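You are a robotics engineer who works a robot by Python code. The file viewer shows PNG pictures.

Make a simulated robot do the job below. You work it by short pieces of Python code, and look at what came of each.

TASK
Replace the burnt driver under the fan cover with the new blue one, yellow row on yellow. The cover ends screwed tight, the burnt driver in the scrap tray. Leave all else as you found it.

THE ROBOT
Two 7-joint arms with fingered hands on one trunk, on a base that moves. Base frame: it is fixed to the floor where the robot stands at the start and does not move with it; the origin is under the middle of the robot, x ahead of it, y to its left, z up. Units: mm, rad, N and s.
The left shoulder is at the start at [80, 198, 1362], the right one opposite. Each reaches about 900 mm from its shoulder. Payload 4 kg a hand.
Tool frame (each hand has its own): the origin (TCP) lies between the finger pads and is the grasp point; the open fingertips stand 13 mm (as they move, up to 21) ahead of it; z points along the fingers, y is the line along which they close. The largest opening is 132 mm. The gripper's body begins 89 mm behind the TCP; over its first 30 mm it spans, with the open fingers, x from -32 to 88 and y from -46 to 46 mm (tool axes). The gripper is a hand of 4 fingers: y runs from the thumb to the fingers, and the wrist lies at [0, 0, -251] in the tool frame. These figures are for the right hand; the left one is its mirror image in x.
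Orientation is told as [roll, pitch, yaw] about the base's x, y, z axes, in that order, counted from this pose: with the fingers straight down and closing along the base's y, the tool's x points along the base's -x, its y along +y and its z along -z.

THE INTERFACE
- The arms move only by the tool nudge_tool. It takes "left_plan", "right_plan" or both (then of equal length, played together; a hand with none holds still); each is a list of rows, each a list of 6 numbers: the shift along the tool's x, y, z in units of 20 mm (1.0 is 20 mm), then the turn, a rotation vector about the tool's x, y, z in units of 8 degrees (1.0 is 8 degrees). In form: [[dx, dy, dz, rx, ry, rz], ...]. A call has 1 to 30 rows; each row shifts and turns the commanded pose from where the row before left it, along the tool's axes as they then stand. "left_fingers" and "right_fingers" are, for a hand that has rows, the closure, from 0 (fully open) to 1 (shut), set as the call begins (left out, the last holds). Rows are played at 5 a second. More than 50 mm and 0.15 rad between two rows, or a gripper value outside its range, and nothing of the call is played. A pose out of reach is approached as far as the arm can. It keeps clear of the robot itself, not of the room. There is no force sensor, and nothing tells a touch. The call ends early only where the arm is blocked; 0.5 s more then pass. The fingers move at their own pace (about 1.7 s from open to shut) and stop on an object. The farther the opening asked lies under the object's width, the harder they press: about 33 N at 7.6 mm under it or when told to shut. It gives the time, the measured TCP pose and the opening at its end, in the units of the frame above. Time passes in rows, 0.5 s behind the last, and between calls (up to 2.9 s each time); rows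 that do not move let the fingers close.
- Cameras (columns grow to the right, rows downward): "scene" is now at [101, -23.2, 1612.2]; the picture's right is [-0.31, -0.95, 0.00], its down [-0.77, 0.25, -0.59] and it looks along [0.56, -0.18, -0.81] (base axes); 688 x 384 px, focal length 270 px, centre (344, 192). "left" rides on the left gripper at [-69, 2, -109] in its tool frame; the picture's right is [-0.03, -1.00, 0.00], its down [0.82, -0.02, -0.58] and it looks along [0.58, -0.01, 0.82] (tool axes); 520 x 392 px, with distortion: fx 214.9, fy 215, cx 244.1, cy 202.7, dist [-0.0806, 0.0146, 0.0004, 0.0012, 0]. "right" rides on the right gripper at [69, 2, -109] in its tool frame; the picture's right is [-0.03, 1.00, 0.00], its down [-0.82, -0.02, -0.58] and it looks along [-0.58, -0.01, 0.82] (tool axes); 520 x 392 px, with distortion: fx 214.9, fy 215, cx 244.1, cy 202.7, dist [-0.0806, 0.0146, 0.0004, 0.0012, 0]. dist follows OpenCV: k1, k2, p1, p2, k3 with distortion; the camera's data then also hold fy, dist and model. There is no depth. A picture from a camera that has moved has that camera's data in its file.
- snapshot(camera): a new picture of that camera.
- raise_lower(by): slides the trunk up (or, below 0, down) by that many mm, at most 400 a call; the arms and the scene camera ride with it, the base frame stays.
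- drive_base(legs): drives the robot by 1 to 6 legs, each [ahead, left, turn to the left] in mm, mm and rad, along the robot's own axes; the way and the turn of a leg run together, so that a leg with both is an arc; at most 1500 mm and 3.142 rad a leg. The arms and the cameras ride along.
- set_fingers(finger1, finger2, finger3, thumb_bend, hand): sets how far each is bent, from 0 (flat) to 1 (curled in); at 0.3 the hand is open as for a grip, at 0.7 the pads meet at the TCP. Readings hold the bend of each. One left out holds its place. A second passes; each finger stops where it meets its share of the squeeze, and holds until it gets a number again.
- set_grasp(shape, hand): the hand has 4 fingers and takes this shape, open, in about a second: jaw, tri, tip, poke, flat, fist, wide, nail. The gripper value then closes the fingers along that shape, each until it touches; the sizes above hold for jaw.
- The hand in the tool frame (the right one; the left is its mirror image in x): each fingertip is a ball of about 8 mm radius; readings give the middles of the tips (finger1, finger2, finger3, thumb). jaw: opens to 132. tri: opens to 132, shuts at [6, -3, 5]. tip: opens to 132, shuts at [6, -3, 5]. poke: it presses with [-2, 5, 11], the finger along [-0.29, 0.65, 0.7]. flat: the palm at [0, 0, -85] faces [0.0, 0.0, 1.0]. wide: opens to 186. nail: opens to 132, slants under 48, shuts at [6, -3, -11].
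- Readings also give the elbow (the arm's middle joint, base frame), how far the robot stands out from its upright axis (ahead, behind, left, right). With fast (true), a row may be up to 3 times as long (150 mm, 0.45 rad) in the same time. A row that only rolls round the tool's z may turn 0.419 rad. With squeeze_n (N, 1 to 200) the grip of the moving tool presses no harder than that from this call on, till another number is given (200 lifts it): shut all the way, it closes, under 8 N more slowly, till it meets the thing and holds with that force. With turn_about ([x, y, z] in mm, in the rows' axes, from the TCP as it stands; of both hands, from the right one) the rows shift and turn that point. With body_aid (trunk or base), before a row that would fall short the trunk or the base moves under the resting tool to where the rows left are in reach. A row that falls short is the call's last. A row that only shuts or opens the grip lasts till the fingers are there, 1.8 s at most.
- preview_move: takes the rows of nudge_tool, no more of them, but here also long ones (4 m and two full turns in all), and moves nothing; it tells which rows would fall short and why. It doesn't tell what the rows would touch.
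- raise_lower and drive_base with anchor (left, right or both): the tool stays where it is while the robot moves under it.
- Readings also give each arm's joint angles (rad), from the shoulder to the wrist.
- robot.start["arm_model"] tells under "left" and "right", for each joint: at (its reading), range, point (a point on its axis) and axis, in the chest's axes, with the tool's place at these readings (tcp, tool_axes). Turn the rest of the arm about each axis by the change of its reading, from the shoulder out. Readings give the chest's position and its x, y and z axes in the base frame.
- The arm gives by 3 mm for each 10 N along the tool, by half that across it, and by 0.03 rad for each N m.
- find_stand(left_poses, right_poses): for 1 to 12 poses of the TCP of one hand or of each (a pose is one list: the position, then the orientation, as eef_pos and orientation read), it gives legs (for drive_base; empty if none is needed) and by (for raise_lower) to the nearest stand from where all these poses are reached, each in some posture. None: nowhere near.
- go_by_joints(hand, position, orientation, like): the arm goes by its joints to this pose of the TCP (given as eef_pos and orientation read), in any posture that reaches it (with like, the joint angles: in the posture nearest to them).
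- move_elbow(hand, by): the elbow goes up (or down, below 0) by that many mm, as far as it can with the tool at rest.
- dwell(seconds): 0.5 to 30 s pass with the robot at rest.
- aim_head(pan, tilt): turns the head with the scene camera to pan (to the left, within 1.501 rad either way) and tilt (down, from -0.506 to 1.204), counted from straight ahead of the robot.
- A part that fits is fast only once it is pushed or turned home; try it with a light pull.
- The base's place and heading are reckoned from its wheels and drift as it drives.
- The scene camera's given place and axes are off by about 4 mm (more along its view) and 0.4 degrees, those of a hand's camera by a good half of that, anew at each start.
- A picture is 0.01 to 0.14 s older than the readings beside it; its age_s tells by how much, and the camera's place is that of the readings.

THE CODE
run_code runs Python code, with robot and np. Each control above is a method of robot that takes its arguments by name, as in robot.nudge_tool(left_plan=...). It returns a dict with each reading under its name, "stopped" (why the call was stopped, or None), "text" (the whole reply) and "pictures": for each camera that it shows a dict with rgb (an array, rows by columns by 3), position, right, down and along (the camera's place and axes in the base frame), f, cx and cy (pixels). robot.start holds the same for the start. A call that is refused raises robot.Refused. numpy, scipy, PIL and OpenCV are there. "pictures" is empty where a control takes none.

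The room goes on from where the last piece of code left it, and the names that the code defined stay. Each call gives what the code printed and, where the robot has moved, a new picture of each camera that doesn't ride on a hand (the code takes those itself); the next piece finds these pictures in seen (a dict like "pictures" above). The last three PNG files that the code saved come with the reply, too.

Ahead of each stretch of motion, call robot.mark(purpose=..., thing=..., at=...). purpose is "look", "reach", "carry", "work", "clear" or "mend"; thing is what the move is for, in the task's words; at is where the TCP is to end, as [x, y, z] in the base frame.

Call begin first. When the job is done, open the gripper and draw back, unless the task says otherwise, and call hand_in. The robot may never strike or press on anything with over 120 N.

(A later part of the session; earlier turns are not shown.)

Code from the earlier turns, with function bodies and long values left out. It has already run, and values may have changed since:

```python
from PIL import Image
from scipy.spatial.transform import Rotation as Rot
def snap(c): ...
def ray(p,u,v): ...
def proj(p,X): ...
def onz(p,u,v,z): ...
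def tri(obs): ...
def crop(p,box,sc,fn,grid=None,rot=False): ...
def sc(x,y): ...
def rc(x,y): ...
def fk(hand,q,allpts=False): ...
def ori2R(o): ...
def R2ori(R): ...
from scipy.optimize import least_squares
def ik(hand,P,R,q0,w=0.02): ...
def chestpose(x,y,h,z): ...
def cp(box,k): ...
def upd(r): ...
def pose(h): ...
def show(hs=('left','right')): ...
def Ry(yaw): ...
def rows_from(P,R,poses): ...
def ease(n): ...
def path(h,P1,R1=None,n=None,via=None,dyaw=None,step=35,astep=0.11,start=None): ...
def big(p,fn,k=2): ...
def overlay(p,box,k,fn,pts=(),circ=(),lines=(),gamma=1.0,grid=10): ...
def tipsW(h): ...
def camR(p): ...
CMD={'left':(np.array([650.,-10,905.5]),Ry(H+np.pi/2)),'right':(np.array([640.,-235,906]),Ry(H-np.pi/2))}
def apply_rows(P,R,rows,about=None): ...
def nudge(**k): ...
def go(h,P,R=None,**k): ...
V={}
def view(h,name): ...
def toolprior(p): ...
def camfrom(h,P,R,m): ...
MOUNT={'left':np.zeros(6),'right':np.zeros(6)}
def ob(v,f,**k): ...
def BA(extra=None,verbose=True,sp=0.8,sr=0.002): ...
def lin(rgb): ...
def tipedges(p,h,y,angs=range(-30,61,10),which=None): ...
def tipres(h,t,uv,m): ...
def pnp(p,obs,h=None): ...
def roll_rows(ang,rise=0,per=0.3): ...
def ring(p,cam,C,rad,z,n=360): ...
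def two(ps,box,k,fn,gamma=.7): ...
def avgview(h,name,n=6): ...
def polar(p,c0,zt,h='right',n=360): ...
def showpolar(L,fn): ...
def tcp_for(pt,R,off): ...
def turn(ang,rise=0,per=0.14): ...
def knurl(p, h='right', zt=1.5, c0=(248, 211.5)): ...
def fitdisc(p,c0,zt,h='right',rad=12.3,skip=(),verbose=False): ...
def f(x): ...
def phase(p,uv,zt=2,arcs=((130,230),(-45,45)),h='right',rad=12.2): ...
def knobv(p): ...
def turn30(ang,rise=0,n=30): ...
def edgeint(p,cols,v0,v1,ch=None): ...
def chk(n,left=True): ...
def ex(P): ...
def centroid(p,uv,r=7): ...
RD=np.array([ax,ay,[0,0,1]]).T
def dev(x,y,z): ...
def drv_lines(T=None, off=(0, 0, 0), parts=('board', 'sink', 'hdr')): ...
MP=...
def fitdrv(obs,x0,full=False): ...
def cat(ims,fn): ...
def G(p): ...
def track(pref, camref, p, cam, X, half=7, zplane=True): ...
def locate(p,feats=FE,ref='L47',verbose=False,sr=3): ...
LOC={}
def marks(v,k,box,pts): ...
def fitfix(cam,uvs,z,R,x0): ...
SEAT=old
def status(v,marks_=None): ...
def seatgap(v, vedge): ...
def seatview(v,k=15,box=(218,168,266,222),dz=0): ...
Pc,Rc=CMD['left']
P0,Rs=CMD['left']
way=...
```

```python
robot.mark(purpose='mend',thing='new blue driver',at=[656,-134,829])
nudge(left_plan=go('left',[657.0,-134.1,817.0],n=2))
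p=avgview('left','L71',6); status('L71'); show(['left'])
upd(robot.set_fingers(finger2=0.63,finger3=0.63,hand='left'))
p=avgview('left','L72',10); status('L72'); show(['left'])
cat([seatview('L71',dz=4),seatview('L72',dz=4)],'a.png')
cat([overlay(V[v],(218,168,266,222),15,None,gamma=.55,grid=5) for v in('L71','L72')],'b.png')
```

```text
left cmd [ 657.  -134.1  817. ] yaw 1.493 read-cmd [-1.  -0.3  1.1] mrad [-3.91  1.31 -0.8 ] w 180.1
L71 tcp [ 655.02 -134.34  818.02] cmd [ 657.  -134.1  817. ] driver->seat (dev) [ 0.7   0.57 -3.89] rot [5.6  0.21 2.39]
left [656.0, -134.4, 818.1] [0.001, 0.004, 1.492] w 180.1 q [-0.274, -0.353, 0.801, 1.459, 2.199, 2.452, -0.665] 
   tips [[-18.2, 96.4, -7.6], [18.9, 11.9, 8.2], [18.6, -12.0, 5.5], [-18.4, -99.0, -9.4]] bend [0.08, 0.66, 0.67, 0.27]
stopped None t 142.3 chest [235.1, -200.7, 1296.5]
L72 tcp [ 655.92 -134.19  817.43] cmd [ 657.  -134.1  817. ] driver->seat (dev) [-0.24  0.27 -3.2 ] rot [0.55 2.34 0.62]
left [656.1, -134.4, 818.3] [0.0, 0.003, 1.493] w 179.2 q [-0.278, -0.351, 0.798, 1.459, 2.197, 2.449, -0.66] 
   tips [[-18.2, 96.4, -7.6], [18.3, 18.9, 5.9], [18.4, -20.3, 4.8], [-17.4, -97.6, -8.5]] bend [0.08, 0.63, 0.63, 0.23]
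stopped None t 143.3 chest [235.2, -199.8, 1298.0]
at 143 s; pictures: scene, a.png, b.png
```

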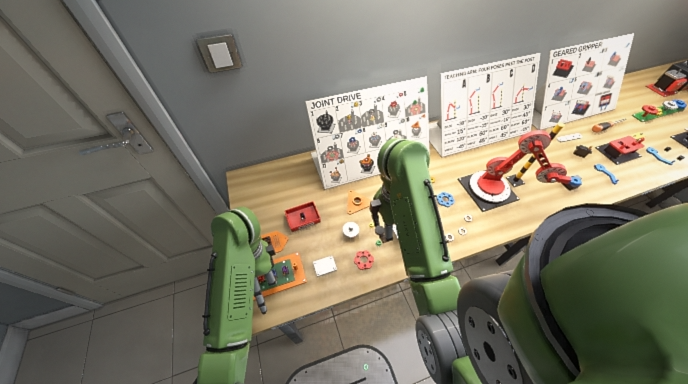

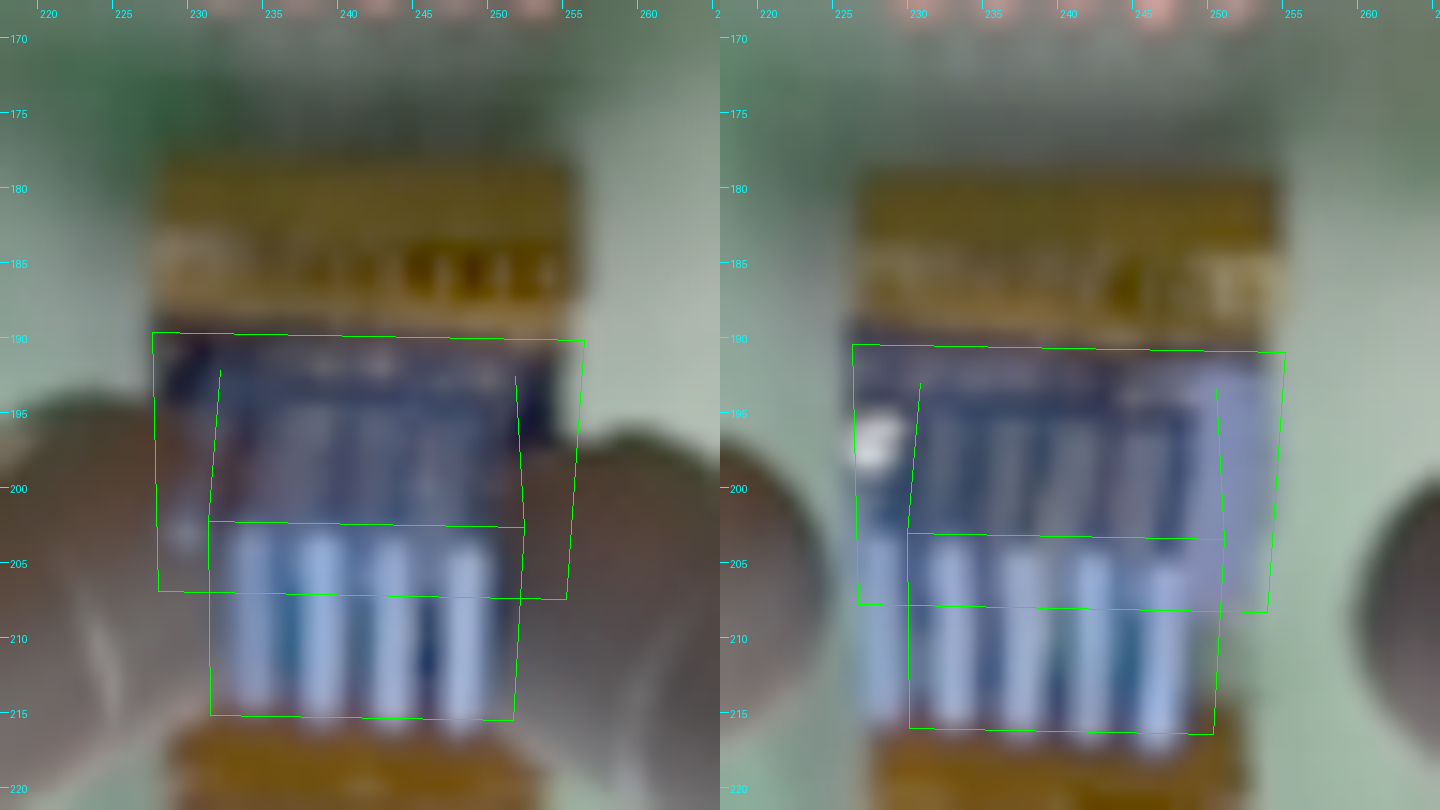

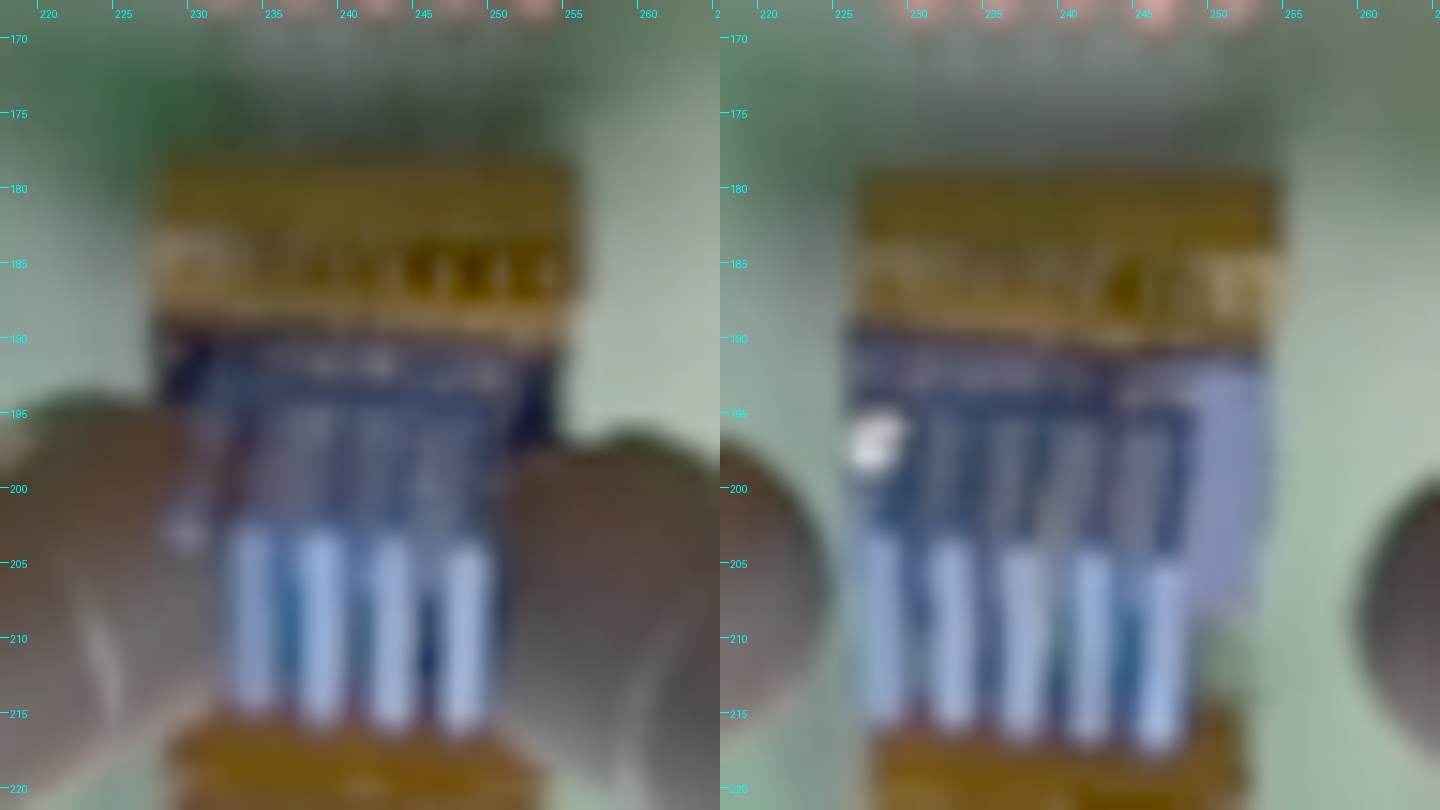

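```python
f_=cp((218,168),15); g_=lambda x,y:f_(x-720,y)
cam72=dict(camfrom('left',*LOC['L72'],MOUNT['left']),rgb=V['L72']['rgb'])
obs=[(cam72,(x_,5.5,12.3),g_(*q)) for x_,q in zip((-6.4,-3.2,0,3.2,6.4),[(883,533),(952,540),(1021,550),(1093,553),(1164,567)])]
obs+=[(cam72,(x_,-5.5,12.3),g_(*q)) for x_,q in zip((-6.4,-3.2,0,3.2,6.4),[(882,728),(951,733),(1019,741),(1089,746),(1158,757)])]
obs+=[(cam72,'bFL',g_(843,322)),(cam72,'bBL',g_(1275,357)),(cam72,'bBR',g_(1255,625))]
for gap in(3.0,3.8,4.6):
    def T(x): return SEAT+RD@np.array([x[0],x[1],gap]),RD@Rot.from_rotvec(x[2:5]).as_matrix()
    def f(x):
        P,R=T(x); return np.concatenate([proj(c,P+R@np.array(MP[n] if isinstance(n,str) else n))[0]-uv for c,n,uv in obs])
    r=least_squares(f,np.zeros(5)); P,R=T(r.x)
    print(gap,r.x[:2],np.degrees(r.x[2:]),'rms',r.fun.std())
    for q in([-8.89,6.35,-9.9],[8.89,6.35,-9.9],[-8.89,-6.35,-9.9],[8.89,-6.35,-9.9]): print('   pin',q,'off',RD.T@(P+R@np.array(q)-SEAT)-q)
p=avgview('left','L72',24)
g=V['L72']['avg'][168:225,215:270]; g=np.clip(g*2.2,0,255).astype(np.uint8)
Image.fromarray(g).resize((55*20,57*20),Image.LANCZOS).save('a.png')
g=V['L59']['avg'][0:90,330:470]; Image.fromarray(np.clip(255*(g/255)**.5,0,255).astype(np.uint8)).resize((140*10,90*10),Image.LANCZOS).save('b.png')
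g=V['L56']['avg'][158:200,220:265]; Image.fromarray(np.clip(g*1.1,0,255).astype(np.uint8)).resize((45*22,42*22),Image.LANCZOS).save('c.png')
```

```text
3.0 [-0.53 -0.72] [ 2.77 -6.55 -0.33] rms 0.3684063527766621
   pin [-8.89, 6.35, -9.9] off [ 0.67 -0.18  2.37]
   pin [8.89, 6.35, -9.9] off [ 0.56 -0.33  4.4 ]
   pin [-8.89, -6.35, -9.9] off [ 0.64 -0.17  1.76]
   pin [8.89, -6.35, -9.9] off [ 0.52 -0.32  3.78]
3.8 [-0.54 -0.13] [ 2.8  -6.47 -0.39] rms 0.3288007405213795
   pin [-8.89, 6.35, -9.9] off [0.66 0.43 3.19]
   pin [8.89, 6.35, -9.9] off [0.54 0.26 5.19]
   pin [-8.89, -6.35, -9.9] off [0.61 0.44 2.56]
   pin [8.89, -6.35, -9.9] off [0.49 0.27 4.56]
4.6 [-0.55  0.47] [ 2.84 -6.39 -0.45] rms 0.29491911075460275
   pin [-8.89, 6.35, -9.9] off [0.64 1.04 4.  ]
   pin [8.89, 6.35, -9.9] off [0.53 0.85 5.98]
   pin [-8.89, -6.35, -9.9] off [0.57 1.05 3.37]
   pin [8.89, -6.35, -9.9] off [0.46 0.87 5.34]
at 143 s; pictures: a.png, b.png, c.png
```

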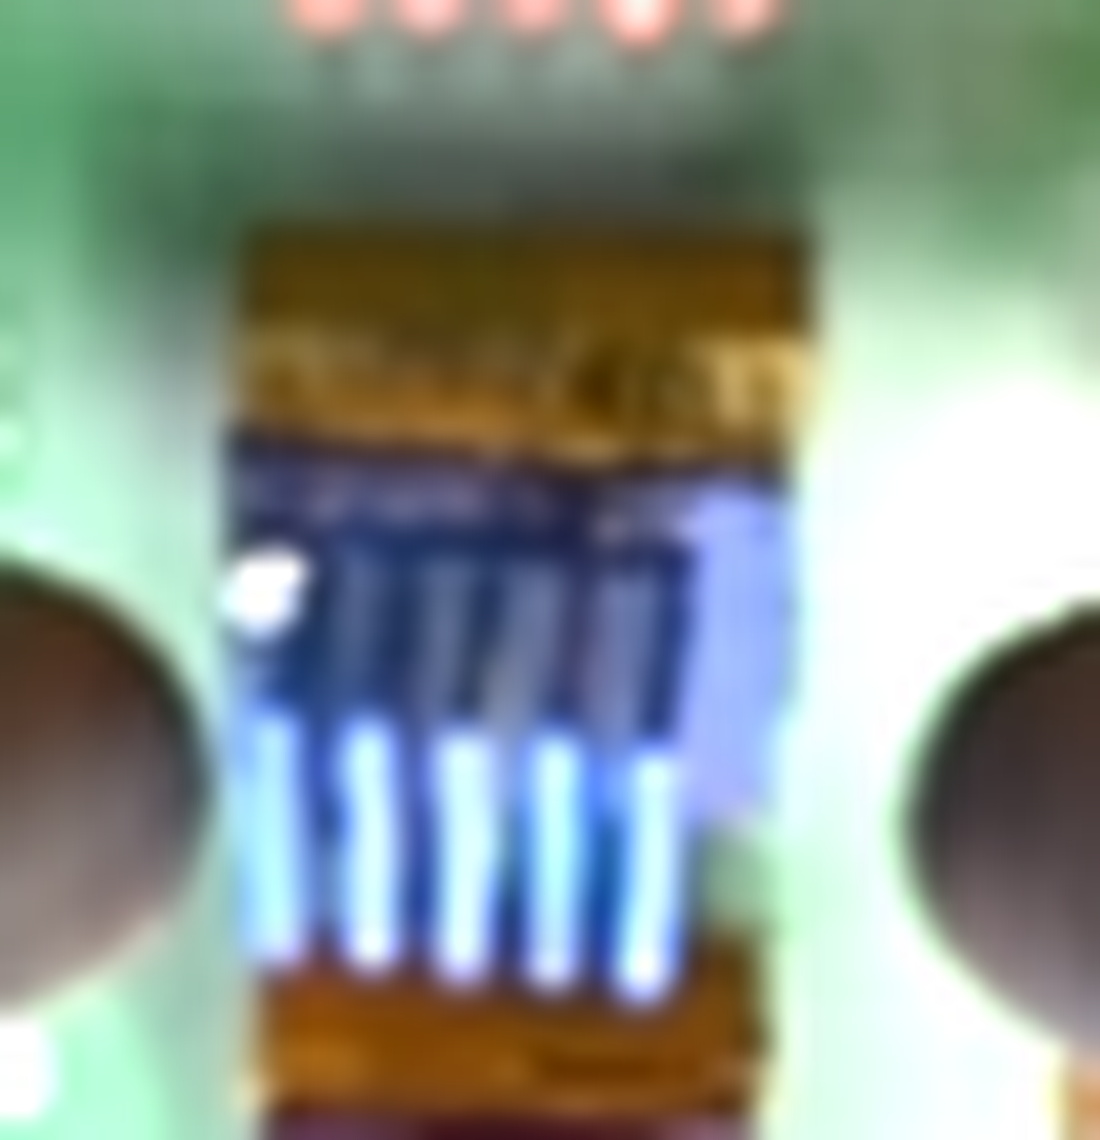

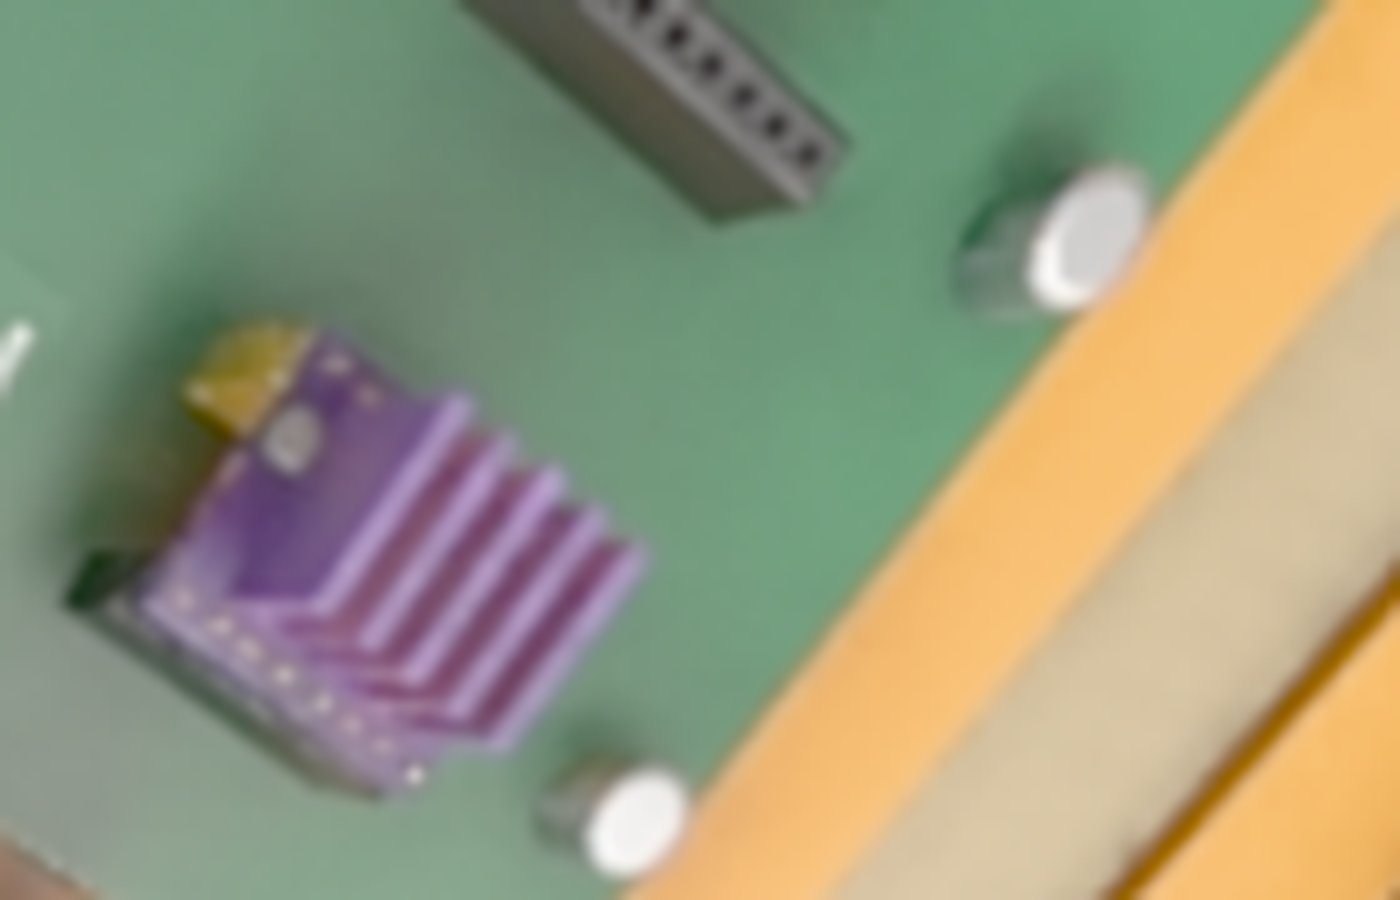

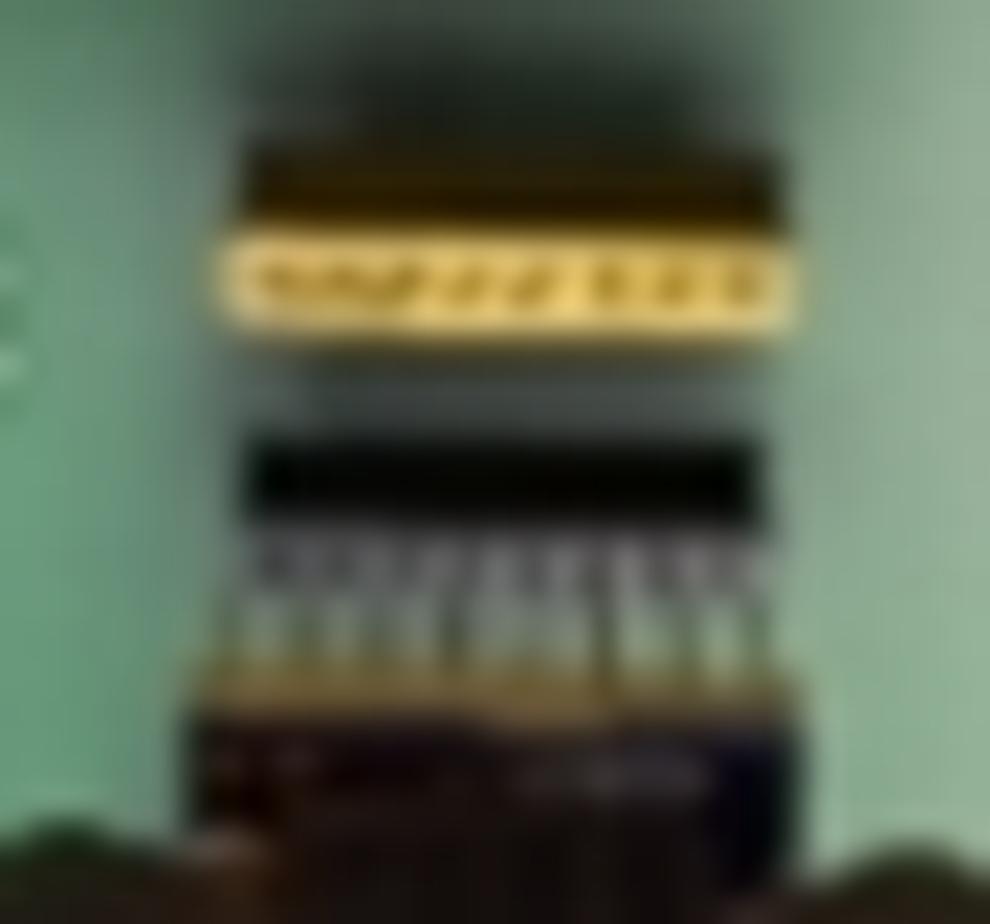

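```python
nudge(left_plan=go('left',[653.6,-133.9,834.5],n=4,via=[[657,-134.1,832]]))
upd(robot.set_fingers(finger2=0.71,finger3=0.71,hand='left'))
p=avgview('left','L73',10); status('L73'); show(['left'])
cat([overlay(V['L73'],(212,165,272,230),12,None,gamma=.55,grid=5),seatview('L73',12,(212,165,272,230),dz=3.8)],'a.png')
```

```text
left cmd [ 653.6 -133.9  834.5] yaw 1.493 read-cmd [-0.3  1.1  0.6] mrad [-3.15 -1.76  0.21] w 179.2
L73 tcp [ 652.98 -133.64  834.53] cmd [ 653.6 -133.9  834.5] driver->seat (dev) [  2.76  -0.04 -20.33] rot [1.7  0.7  0.42]
left [653.5, -132.9, 834.8] [0.0, 0.003, 1.493] w 179.2 q [-0.279, -0.386, 0.871, 1.457, 2.138, 2.525, -0.716] 
   tips [[-18.2, 96.4, -7.6], [17.9, 7.8, 4.5], [17.6, -6.7, 3.9], [-17.4, -97.6, -8.5]] bend [0.08, 0.71, 0.7, 0.26]
stopped None t 145.3 chest [235.2, -199.8, 1298.0]
at 145 s; pictures: scene, a.png
```

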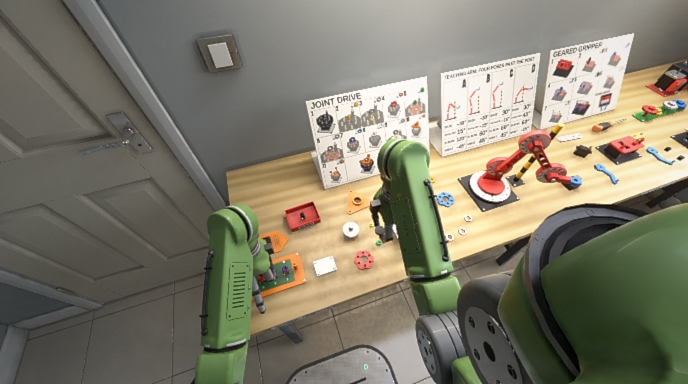

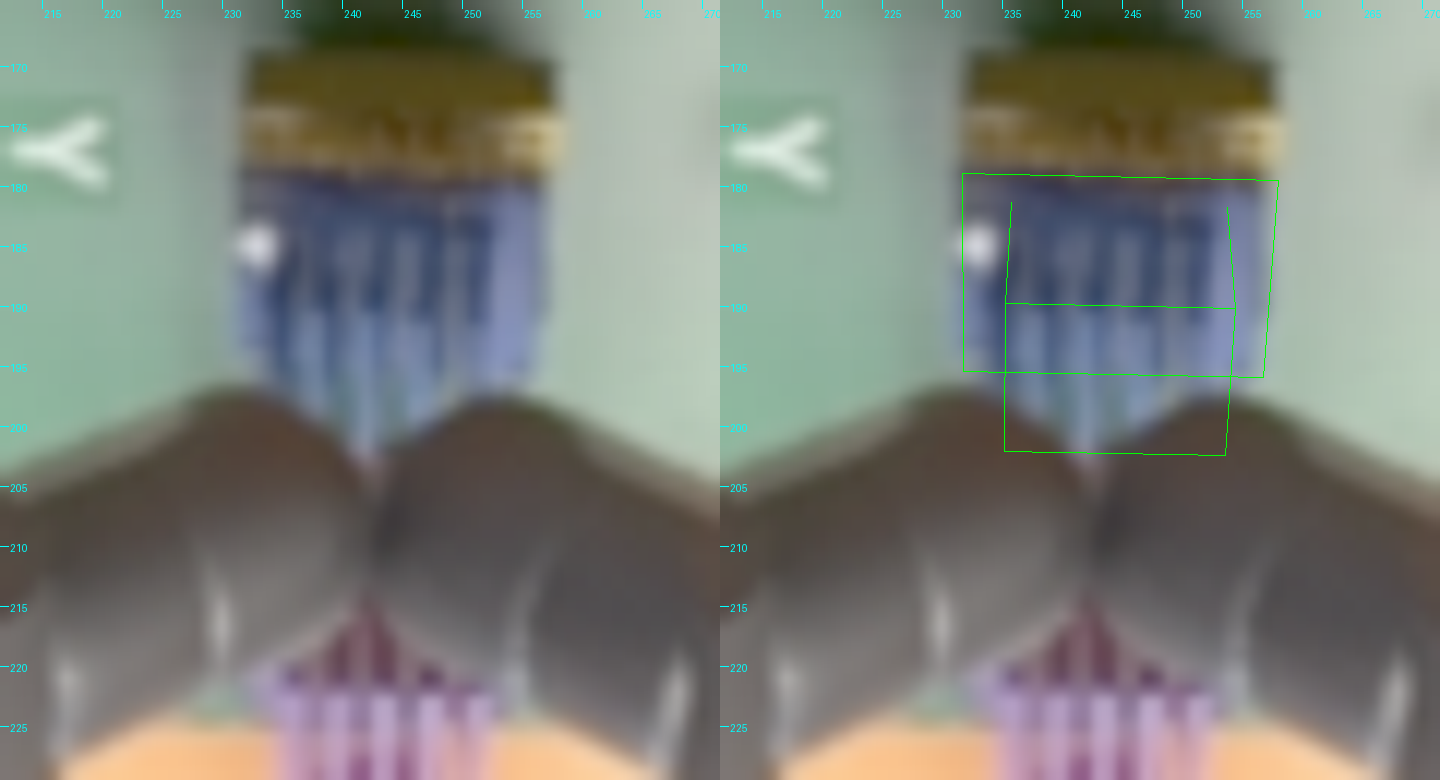

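```python
p=avgview('left','L74',6)
status('L74')
show(['left'])
big(p,'a.png')
im=seatview('L74'); 
im.save('b.png') if hasattr(im,'save') else None
```

```text
L74 tcp [ 652.98 -133.64  834.53] cmd [ 653.6 -133.9  834.5] driver->seat (dev) [  2.76  -0.04 -20.33] rot [1.68 0.74 0.42]
left [653.5, -132.9, 834.8] [0.0, 0.003, 1.493] w 179.2 q [-0.279, -0.386, 0.871, 1.457, 2.138, 2.525, -0.716] 
   tips [[-18.2, 96.4, -7.6], [17.9, 7.8, 4.5], [17.6, -6.7, 3.9], [-17.4, -97.6, -8.5]] bend [0.08, 0.71, 0.7, 0.26]
stopped None t 145.3 chest [235.2, -199.8, 1298.0]
at 145 s; pictures: a.png, b.png
```

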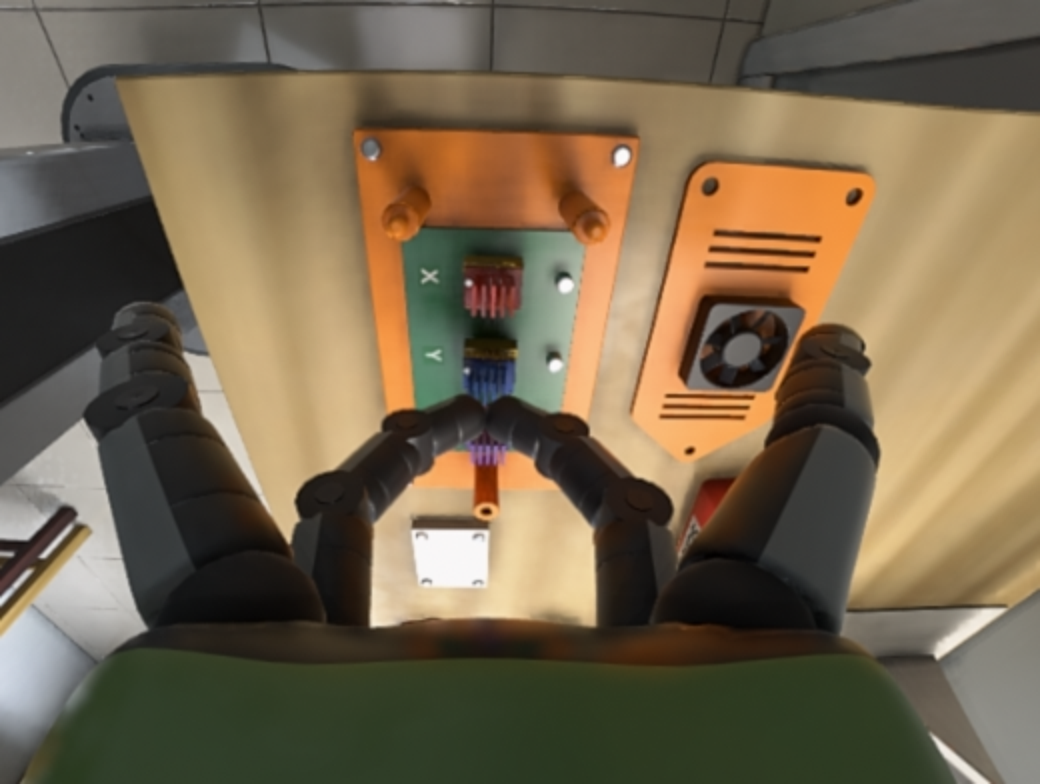

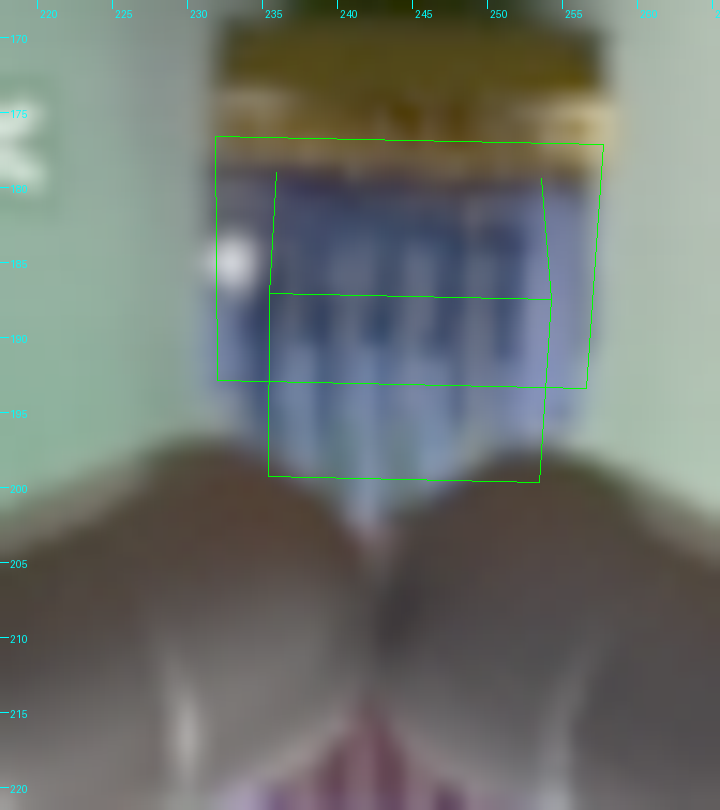

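```python
P0,R0=CMD['left']
dx=RD[:,0]
robot.mark(purpose='work',thing='new blue driver: press it home in its sockets',at=[656.0,-134.1,823.5])
pts=[(P0+[0,0,-2.0],R0),(P0+[0,0,-4.5]+0.2*dx,R0),(P0+[0,0,-6.3]+0.5*dx,R0),(P0+[0,0,-7.7]+1.0*dx,R0),(P0+[0,0,-9.0]+1.6*dx,R0),(P0+[0,0,-10.2]+2.2*dx,R0),(P0+[0,0,-11.0]+2.6*dx,R0)]
r=nudge(left_plan=rows_from(P0,R0,pts))
p=avgview('left','L75',6)
status('L75'); show(['left'])
cat([seatview('L74'),seatview('L75')],'a.png')
```

```text
left cmd [ 656.19 -134.09  823.5 ] yaw 0.000 read-cmd [ 1.71 -0.71  5.1 ] mrad [  -6.16    1.79 1494.  ] w 180.1
L75 tcp [ 656.39 -133.62  828.32] cmd [ 656.19 -134.09  823.5 ] driver->seat (dev) [ -0.67  -0.24 -14.21] rot [6.58 2.42 0.6 ]
left [657.9, -134.8, 828.6] [-0.003, 0.005, 1.494] w 180.1 q [-0.274, -0.363, 0.834, 1.457, 2.169, 2.489, -0.691] 
   tips [[-18.2, 96.4, -7.6], [17.3, 3.8, 4.7], [18.1, -8.6, 5.3], [-18.5, -98.8, -9.8]] bend [0.08, 0.72, 0.69, 0.28]
stopped None t 147.2 chest [233.9, -200.2, 1297.6]
at 147 s; pictures: scene, a.png
```

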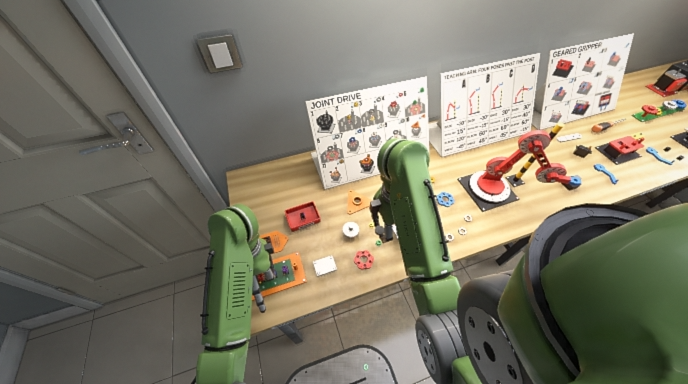

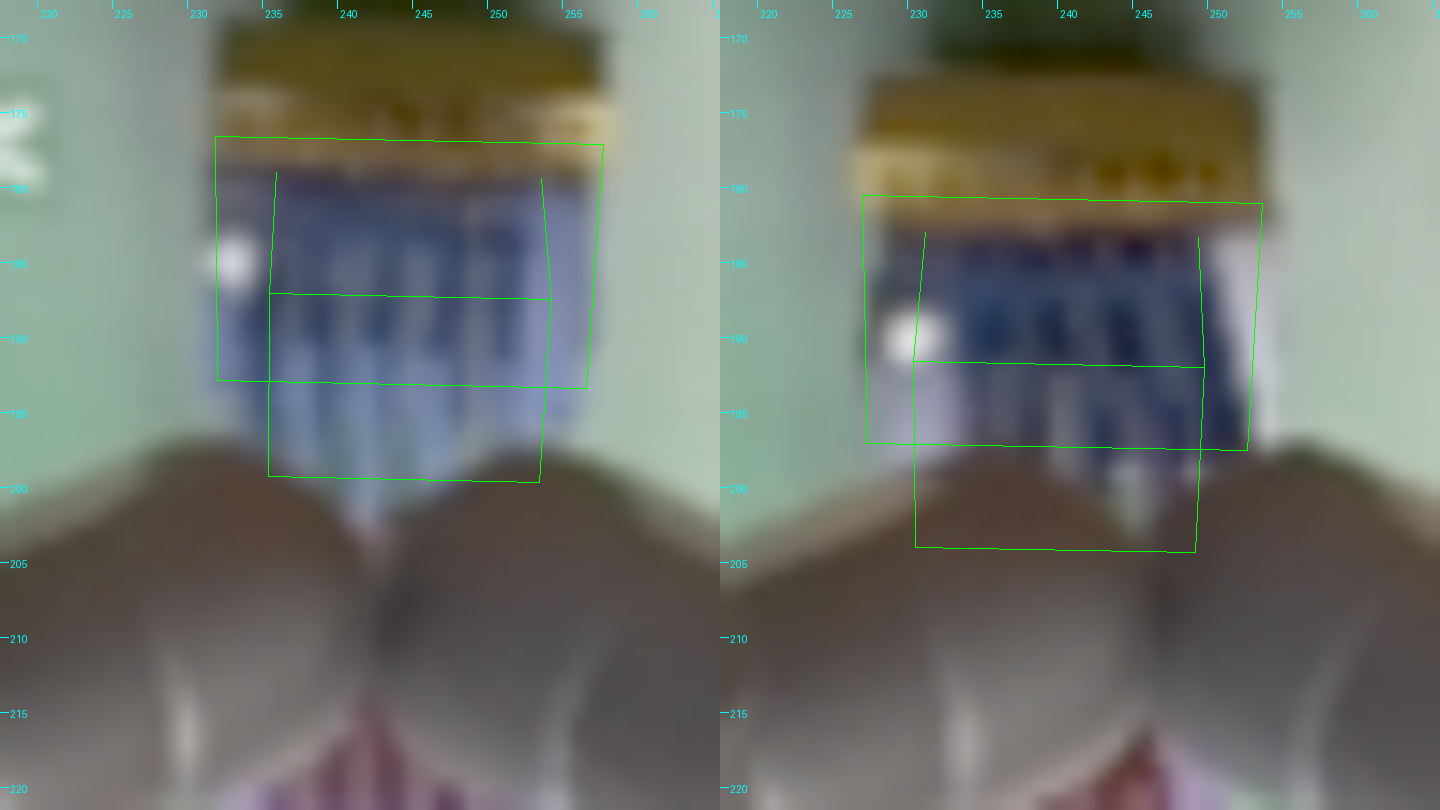

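```python
Rcur=R0
R0=np.diag([-1.,1,-1])
print(R2ori(CMD['left'][1]))
p=avgview('left','L75',8)
status('L75')
cat([overlay(V['L74'],(205,135,285,225),8,None,gamma=.55,grid=10),overlay(V['L75'],(205,135,285,225),8,None,gamma=.55,grid=10)],'b.png')
cat([seatview('L74'),seatview('L75')],'a.png')
```

```text
[0.   0.   1.49]
L75 tcp [ 656.39 -133.62  828.33] cmd [ 656.19 -134.09  823.5 ] driver->seat (dev) [ -0.67  -0.24 -14.21] rot [6.59 2.44 0.61]
at 147 s; pictures: b.png, a.png
```

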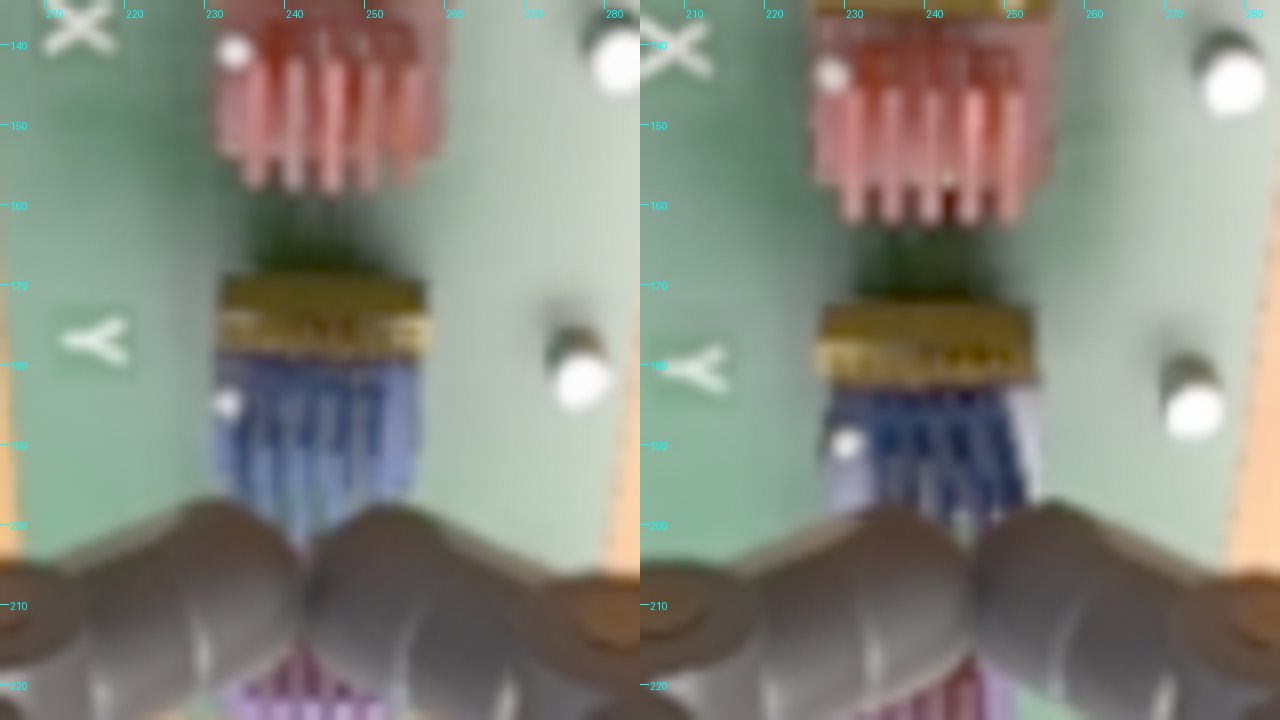

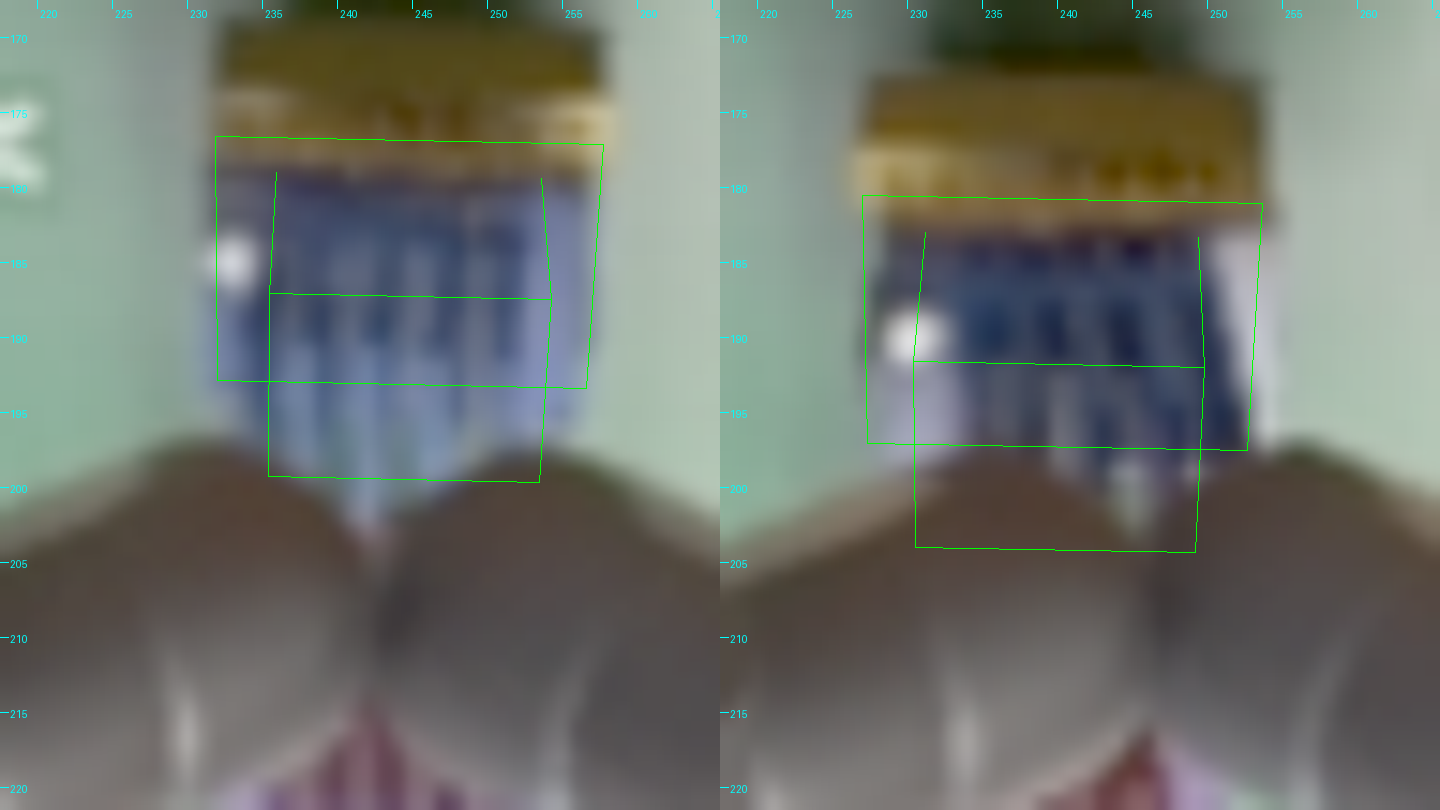

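```python
def drvpose(dx_,dz_,tilt):
    return (SEAT+RD@np.array([dx_,0,dz_]), RD@Rot.from_euler('y',np.radians(tilt)).as_matrix())
def fins(T,xs=(-6.5,-3.25,0,3.25,6.5)):
    P,R=T
    return [np.array([[x,5.5,4],[x,5.5,12.3],[x,-5.5,12.3]],float)@R.T+P for x in xs]
def mview(v,T,box=(220,168,262,208),k=17,gamma=.5,lines=True):
    cam=dict(camfrom('left',*LOC[v],MOUNT['left']),rgb=V[v]['rgb'])
    return overlay(cam,box,k,None,gamma=gamma,grid=5,lines=(drv_lines(T,parts=('board',))+fins(T)) if lines else (),pts=[T[0]+T[1]@np.array([-8.6,0,1.6])] if lines else ())
cat([mview('L75',drvpose(1.1,3.0,9),lines=False),mview('L75',drvpose(1.1,3.0,9))],'a.png')
cat([mview('L74',drvpose(-.7,3.8,-6.5),box=(224,165,266,205),lines=False),mview('L74',drvpose(-.7,3.8,-6.5),box=(224,165,266,205))],'b.png')
```

```text
at 147 s; pictures: a.png, b.png
```

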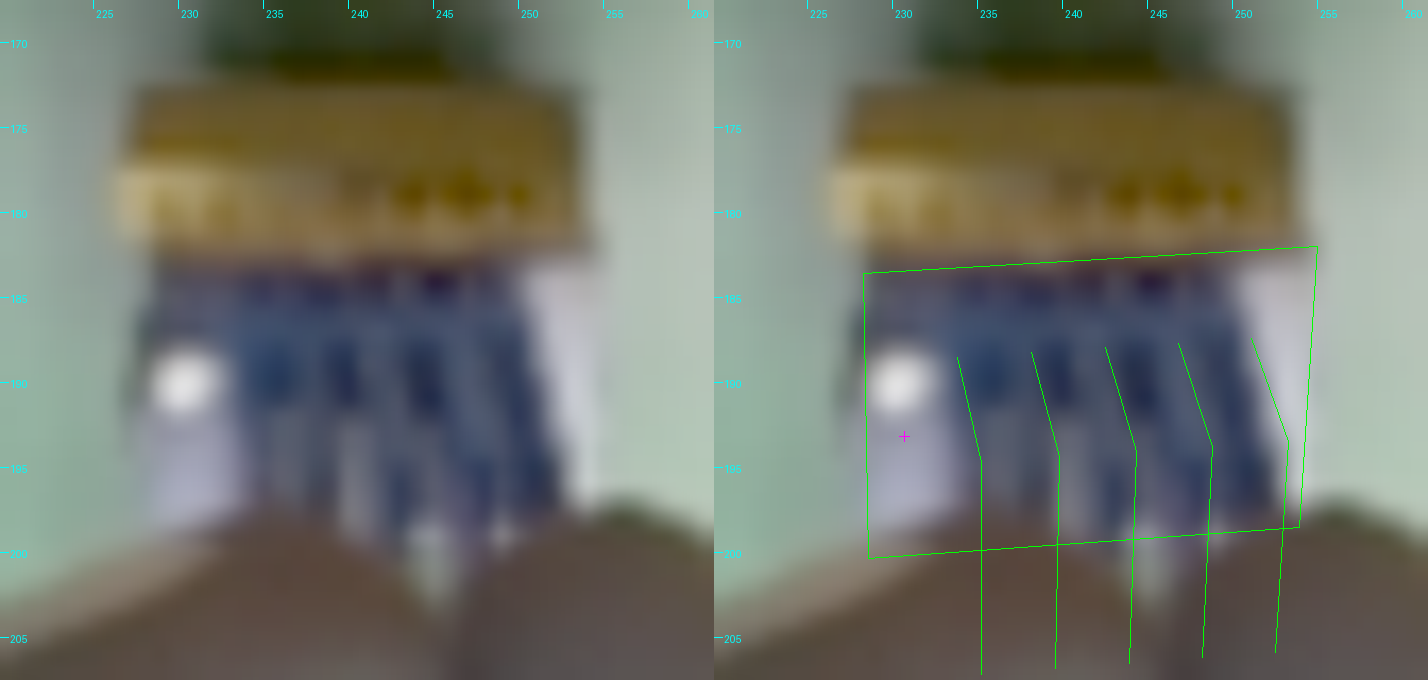

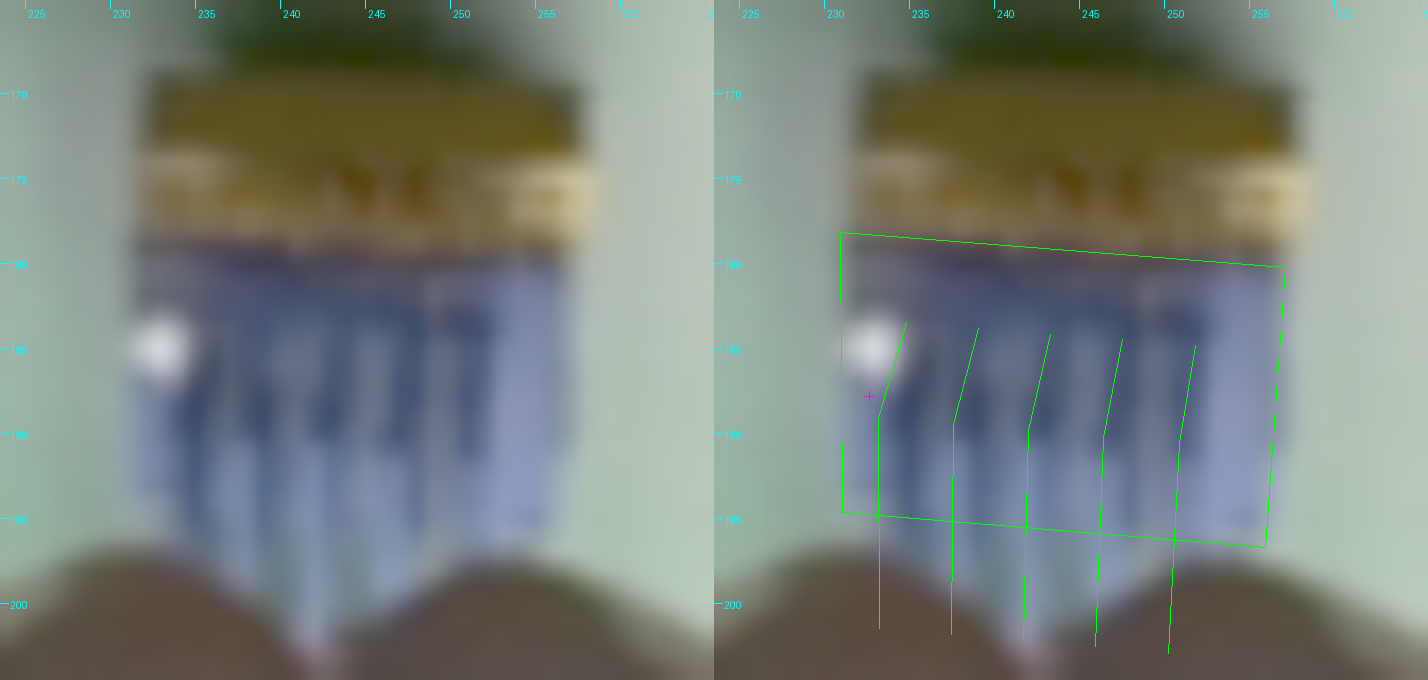

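```python
Pc,Rc=CMD['left']
robot.mark(purpose='work',thing='new blue driver: press it level and home',at=[654.3,-133.9,820.5])
pts=[(Pc+[0,0,-0.4]-0.6*dx,Rc),(Pc+[0,0,-1.2]-1.3*dx,Rc),(Pc+[0,0,-2.2]-1.8*dx,Rc),(Pc+[0,0,-3.0]-2.0*dx,Rc)]
r=nudge(left_plan=rows_from(Pc,Rc,pts))
p=avgview('left','L76',8)
status('L76'); show(['left'])
cat([mview('L76',drvpose(0,0,0),box=(222,170,264,210),lines=False),mview('L76',drvpose(0,0,0),box=(222,170,264,210))],'a.png')
```

```text
left cmd [ 654.2  -133.94  820.5 ] yaw 1.493 read-cmd [-2.1   0.64  8.4 ] mrad [-6.29 -3.52  0.22] w 180.2
L76 tcp [ 653.06 -133.57  826.72] cmd [ 654.2  -133.94  820.5 ] driver->seat (dev) [  2.66  -0.06 -12.57] rot [5.04 2.17 0.9 ]
left [652.1, -133.3, 828.9] [-0.004, 0.006, 1.493] w 180.2 q [-0.276, -0.37, 0.831, 1.466, 2.175, 2.485, -0.688] 
   tips [[-18.2, 96.4, -7.6], [17.9, 5.5, 5.7], [17.4, -6.5, 3.6], [-18.5, -98.8, -9.8]] bend [0.08, 0.71, 0.71, 0.28]
stopped None t 148.5 chest [233.3, -198.6, 1296.6]
at 149 s; pictures: scene, a.png
```

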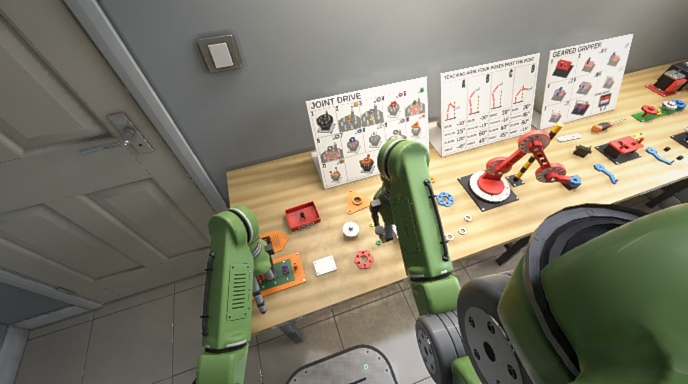

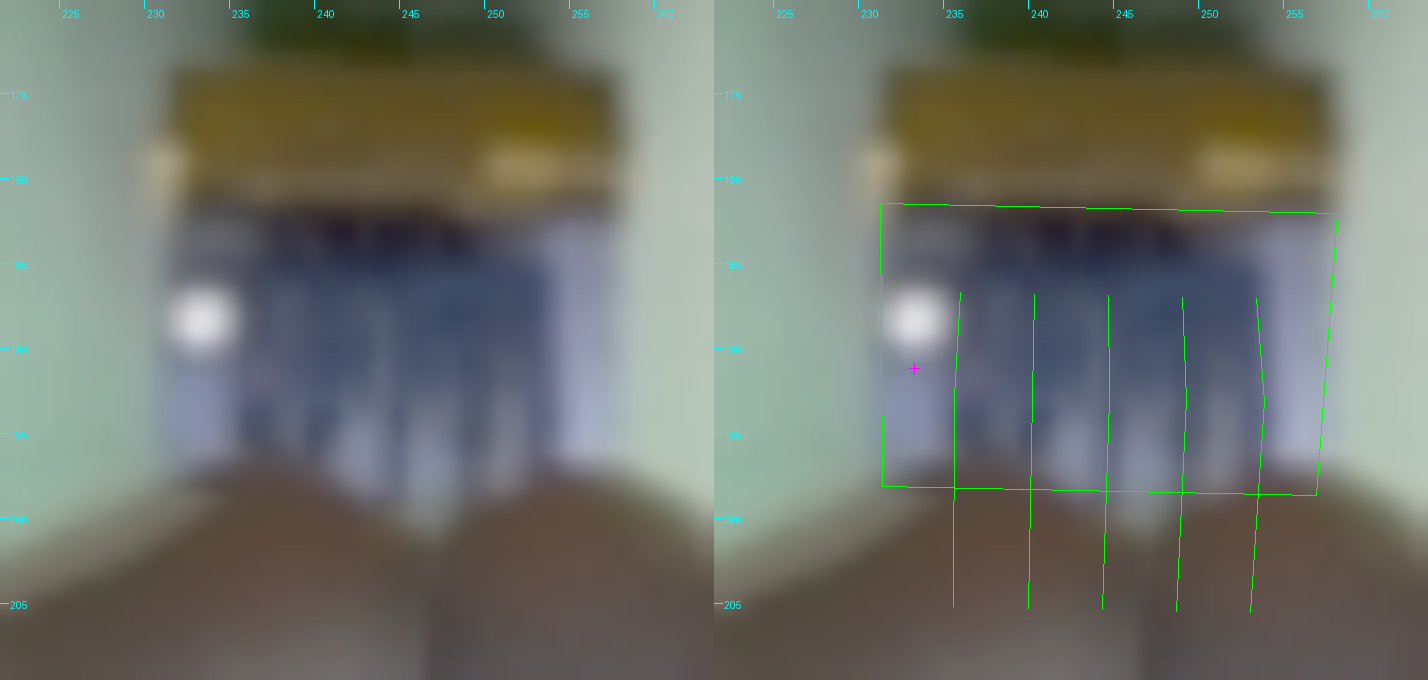

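```python
for k in V:
    if k[0]=='L' and k[1:3].isdigit() and 46<=int(k[1:3])<=60: print(k,V[k]['cmd'][0],V[k]['read'][0], k in LOC)
def prof(v,xr=(-4,4),y=7.6,zs=np.arange(-16,8,0.25),off=(0,0,0)):
    from scipy.ndimage import map_coordinates
    if v not in LOC: LOC[v]=locate(V[v])
    cam=camfrom('left',*LOC[v],MOUNT['left']); img=V[v].get('avg',V[v]['rgb']).astype(float)
    out=[]
    for z in zs:
        X=np.array([SEAT+RD@(np.array([x,y,z])+off) for x in np.linspace(*xr,9)])
        uv=proj(cam,X)
        out.append([map_coordinates(img[...,c],[uv[:,1],uv[:,0]],order=1).mean() for c in range(3)])
    return zs,np.array(out)
```

```text
L46 [ 760.  -150.   797.3] [ 760.7 -149.9  798.2] False
L47 [ 655.5 -133.   852. ] [ 655.3 -133.   852.8] False
L48 [ 655.7 -133.7  813. ] [ 656.  -132.6  814. ] True
L49 [ 655.7 -133.7  813. ] [ 655.9 -132.7  814.4] True
L50 [ 655.7 -133.7  825. ] [ 654.9 -133.9  824.4] False
L51 [ 655.7 -133.7  811.3] [ 653.9 -133.8  810.8] False
L52 [ 655.7 -133.7  811.3] [ 653.8 -133.7  810.4] False
L53 [ 655.7 -133.7  816.3] [ 655.8 -132.6  812.6] False
L54 [ 655.7 -133.7  820.3] [ 656.3 -133.6  821.9] False
L55 [ 655.7 -133.7  820.3] [ 655.8 -133.7  822.4] True
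L56 [ 655.7 -133.7  845.3] [ 657.2 -134.2  846.3] True
L57 [ 806.35 -268.05  809.  ] [ 806.7 -268.8  809.8] False
L58 [ 806.35 -268.05  807.5 ] [ 805.5 -269.9  809.6] False
L59 [ 616.46 -277.99  826.  ] [ 615.6 -278.2  827.4] False
L60 [ 618.78 -278.21  808.  ] [ 618.  -278.8  808.7] True
at 149 s; pictures: none, as the robot has not moved
```

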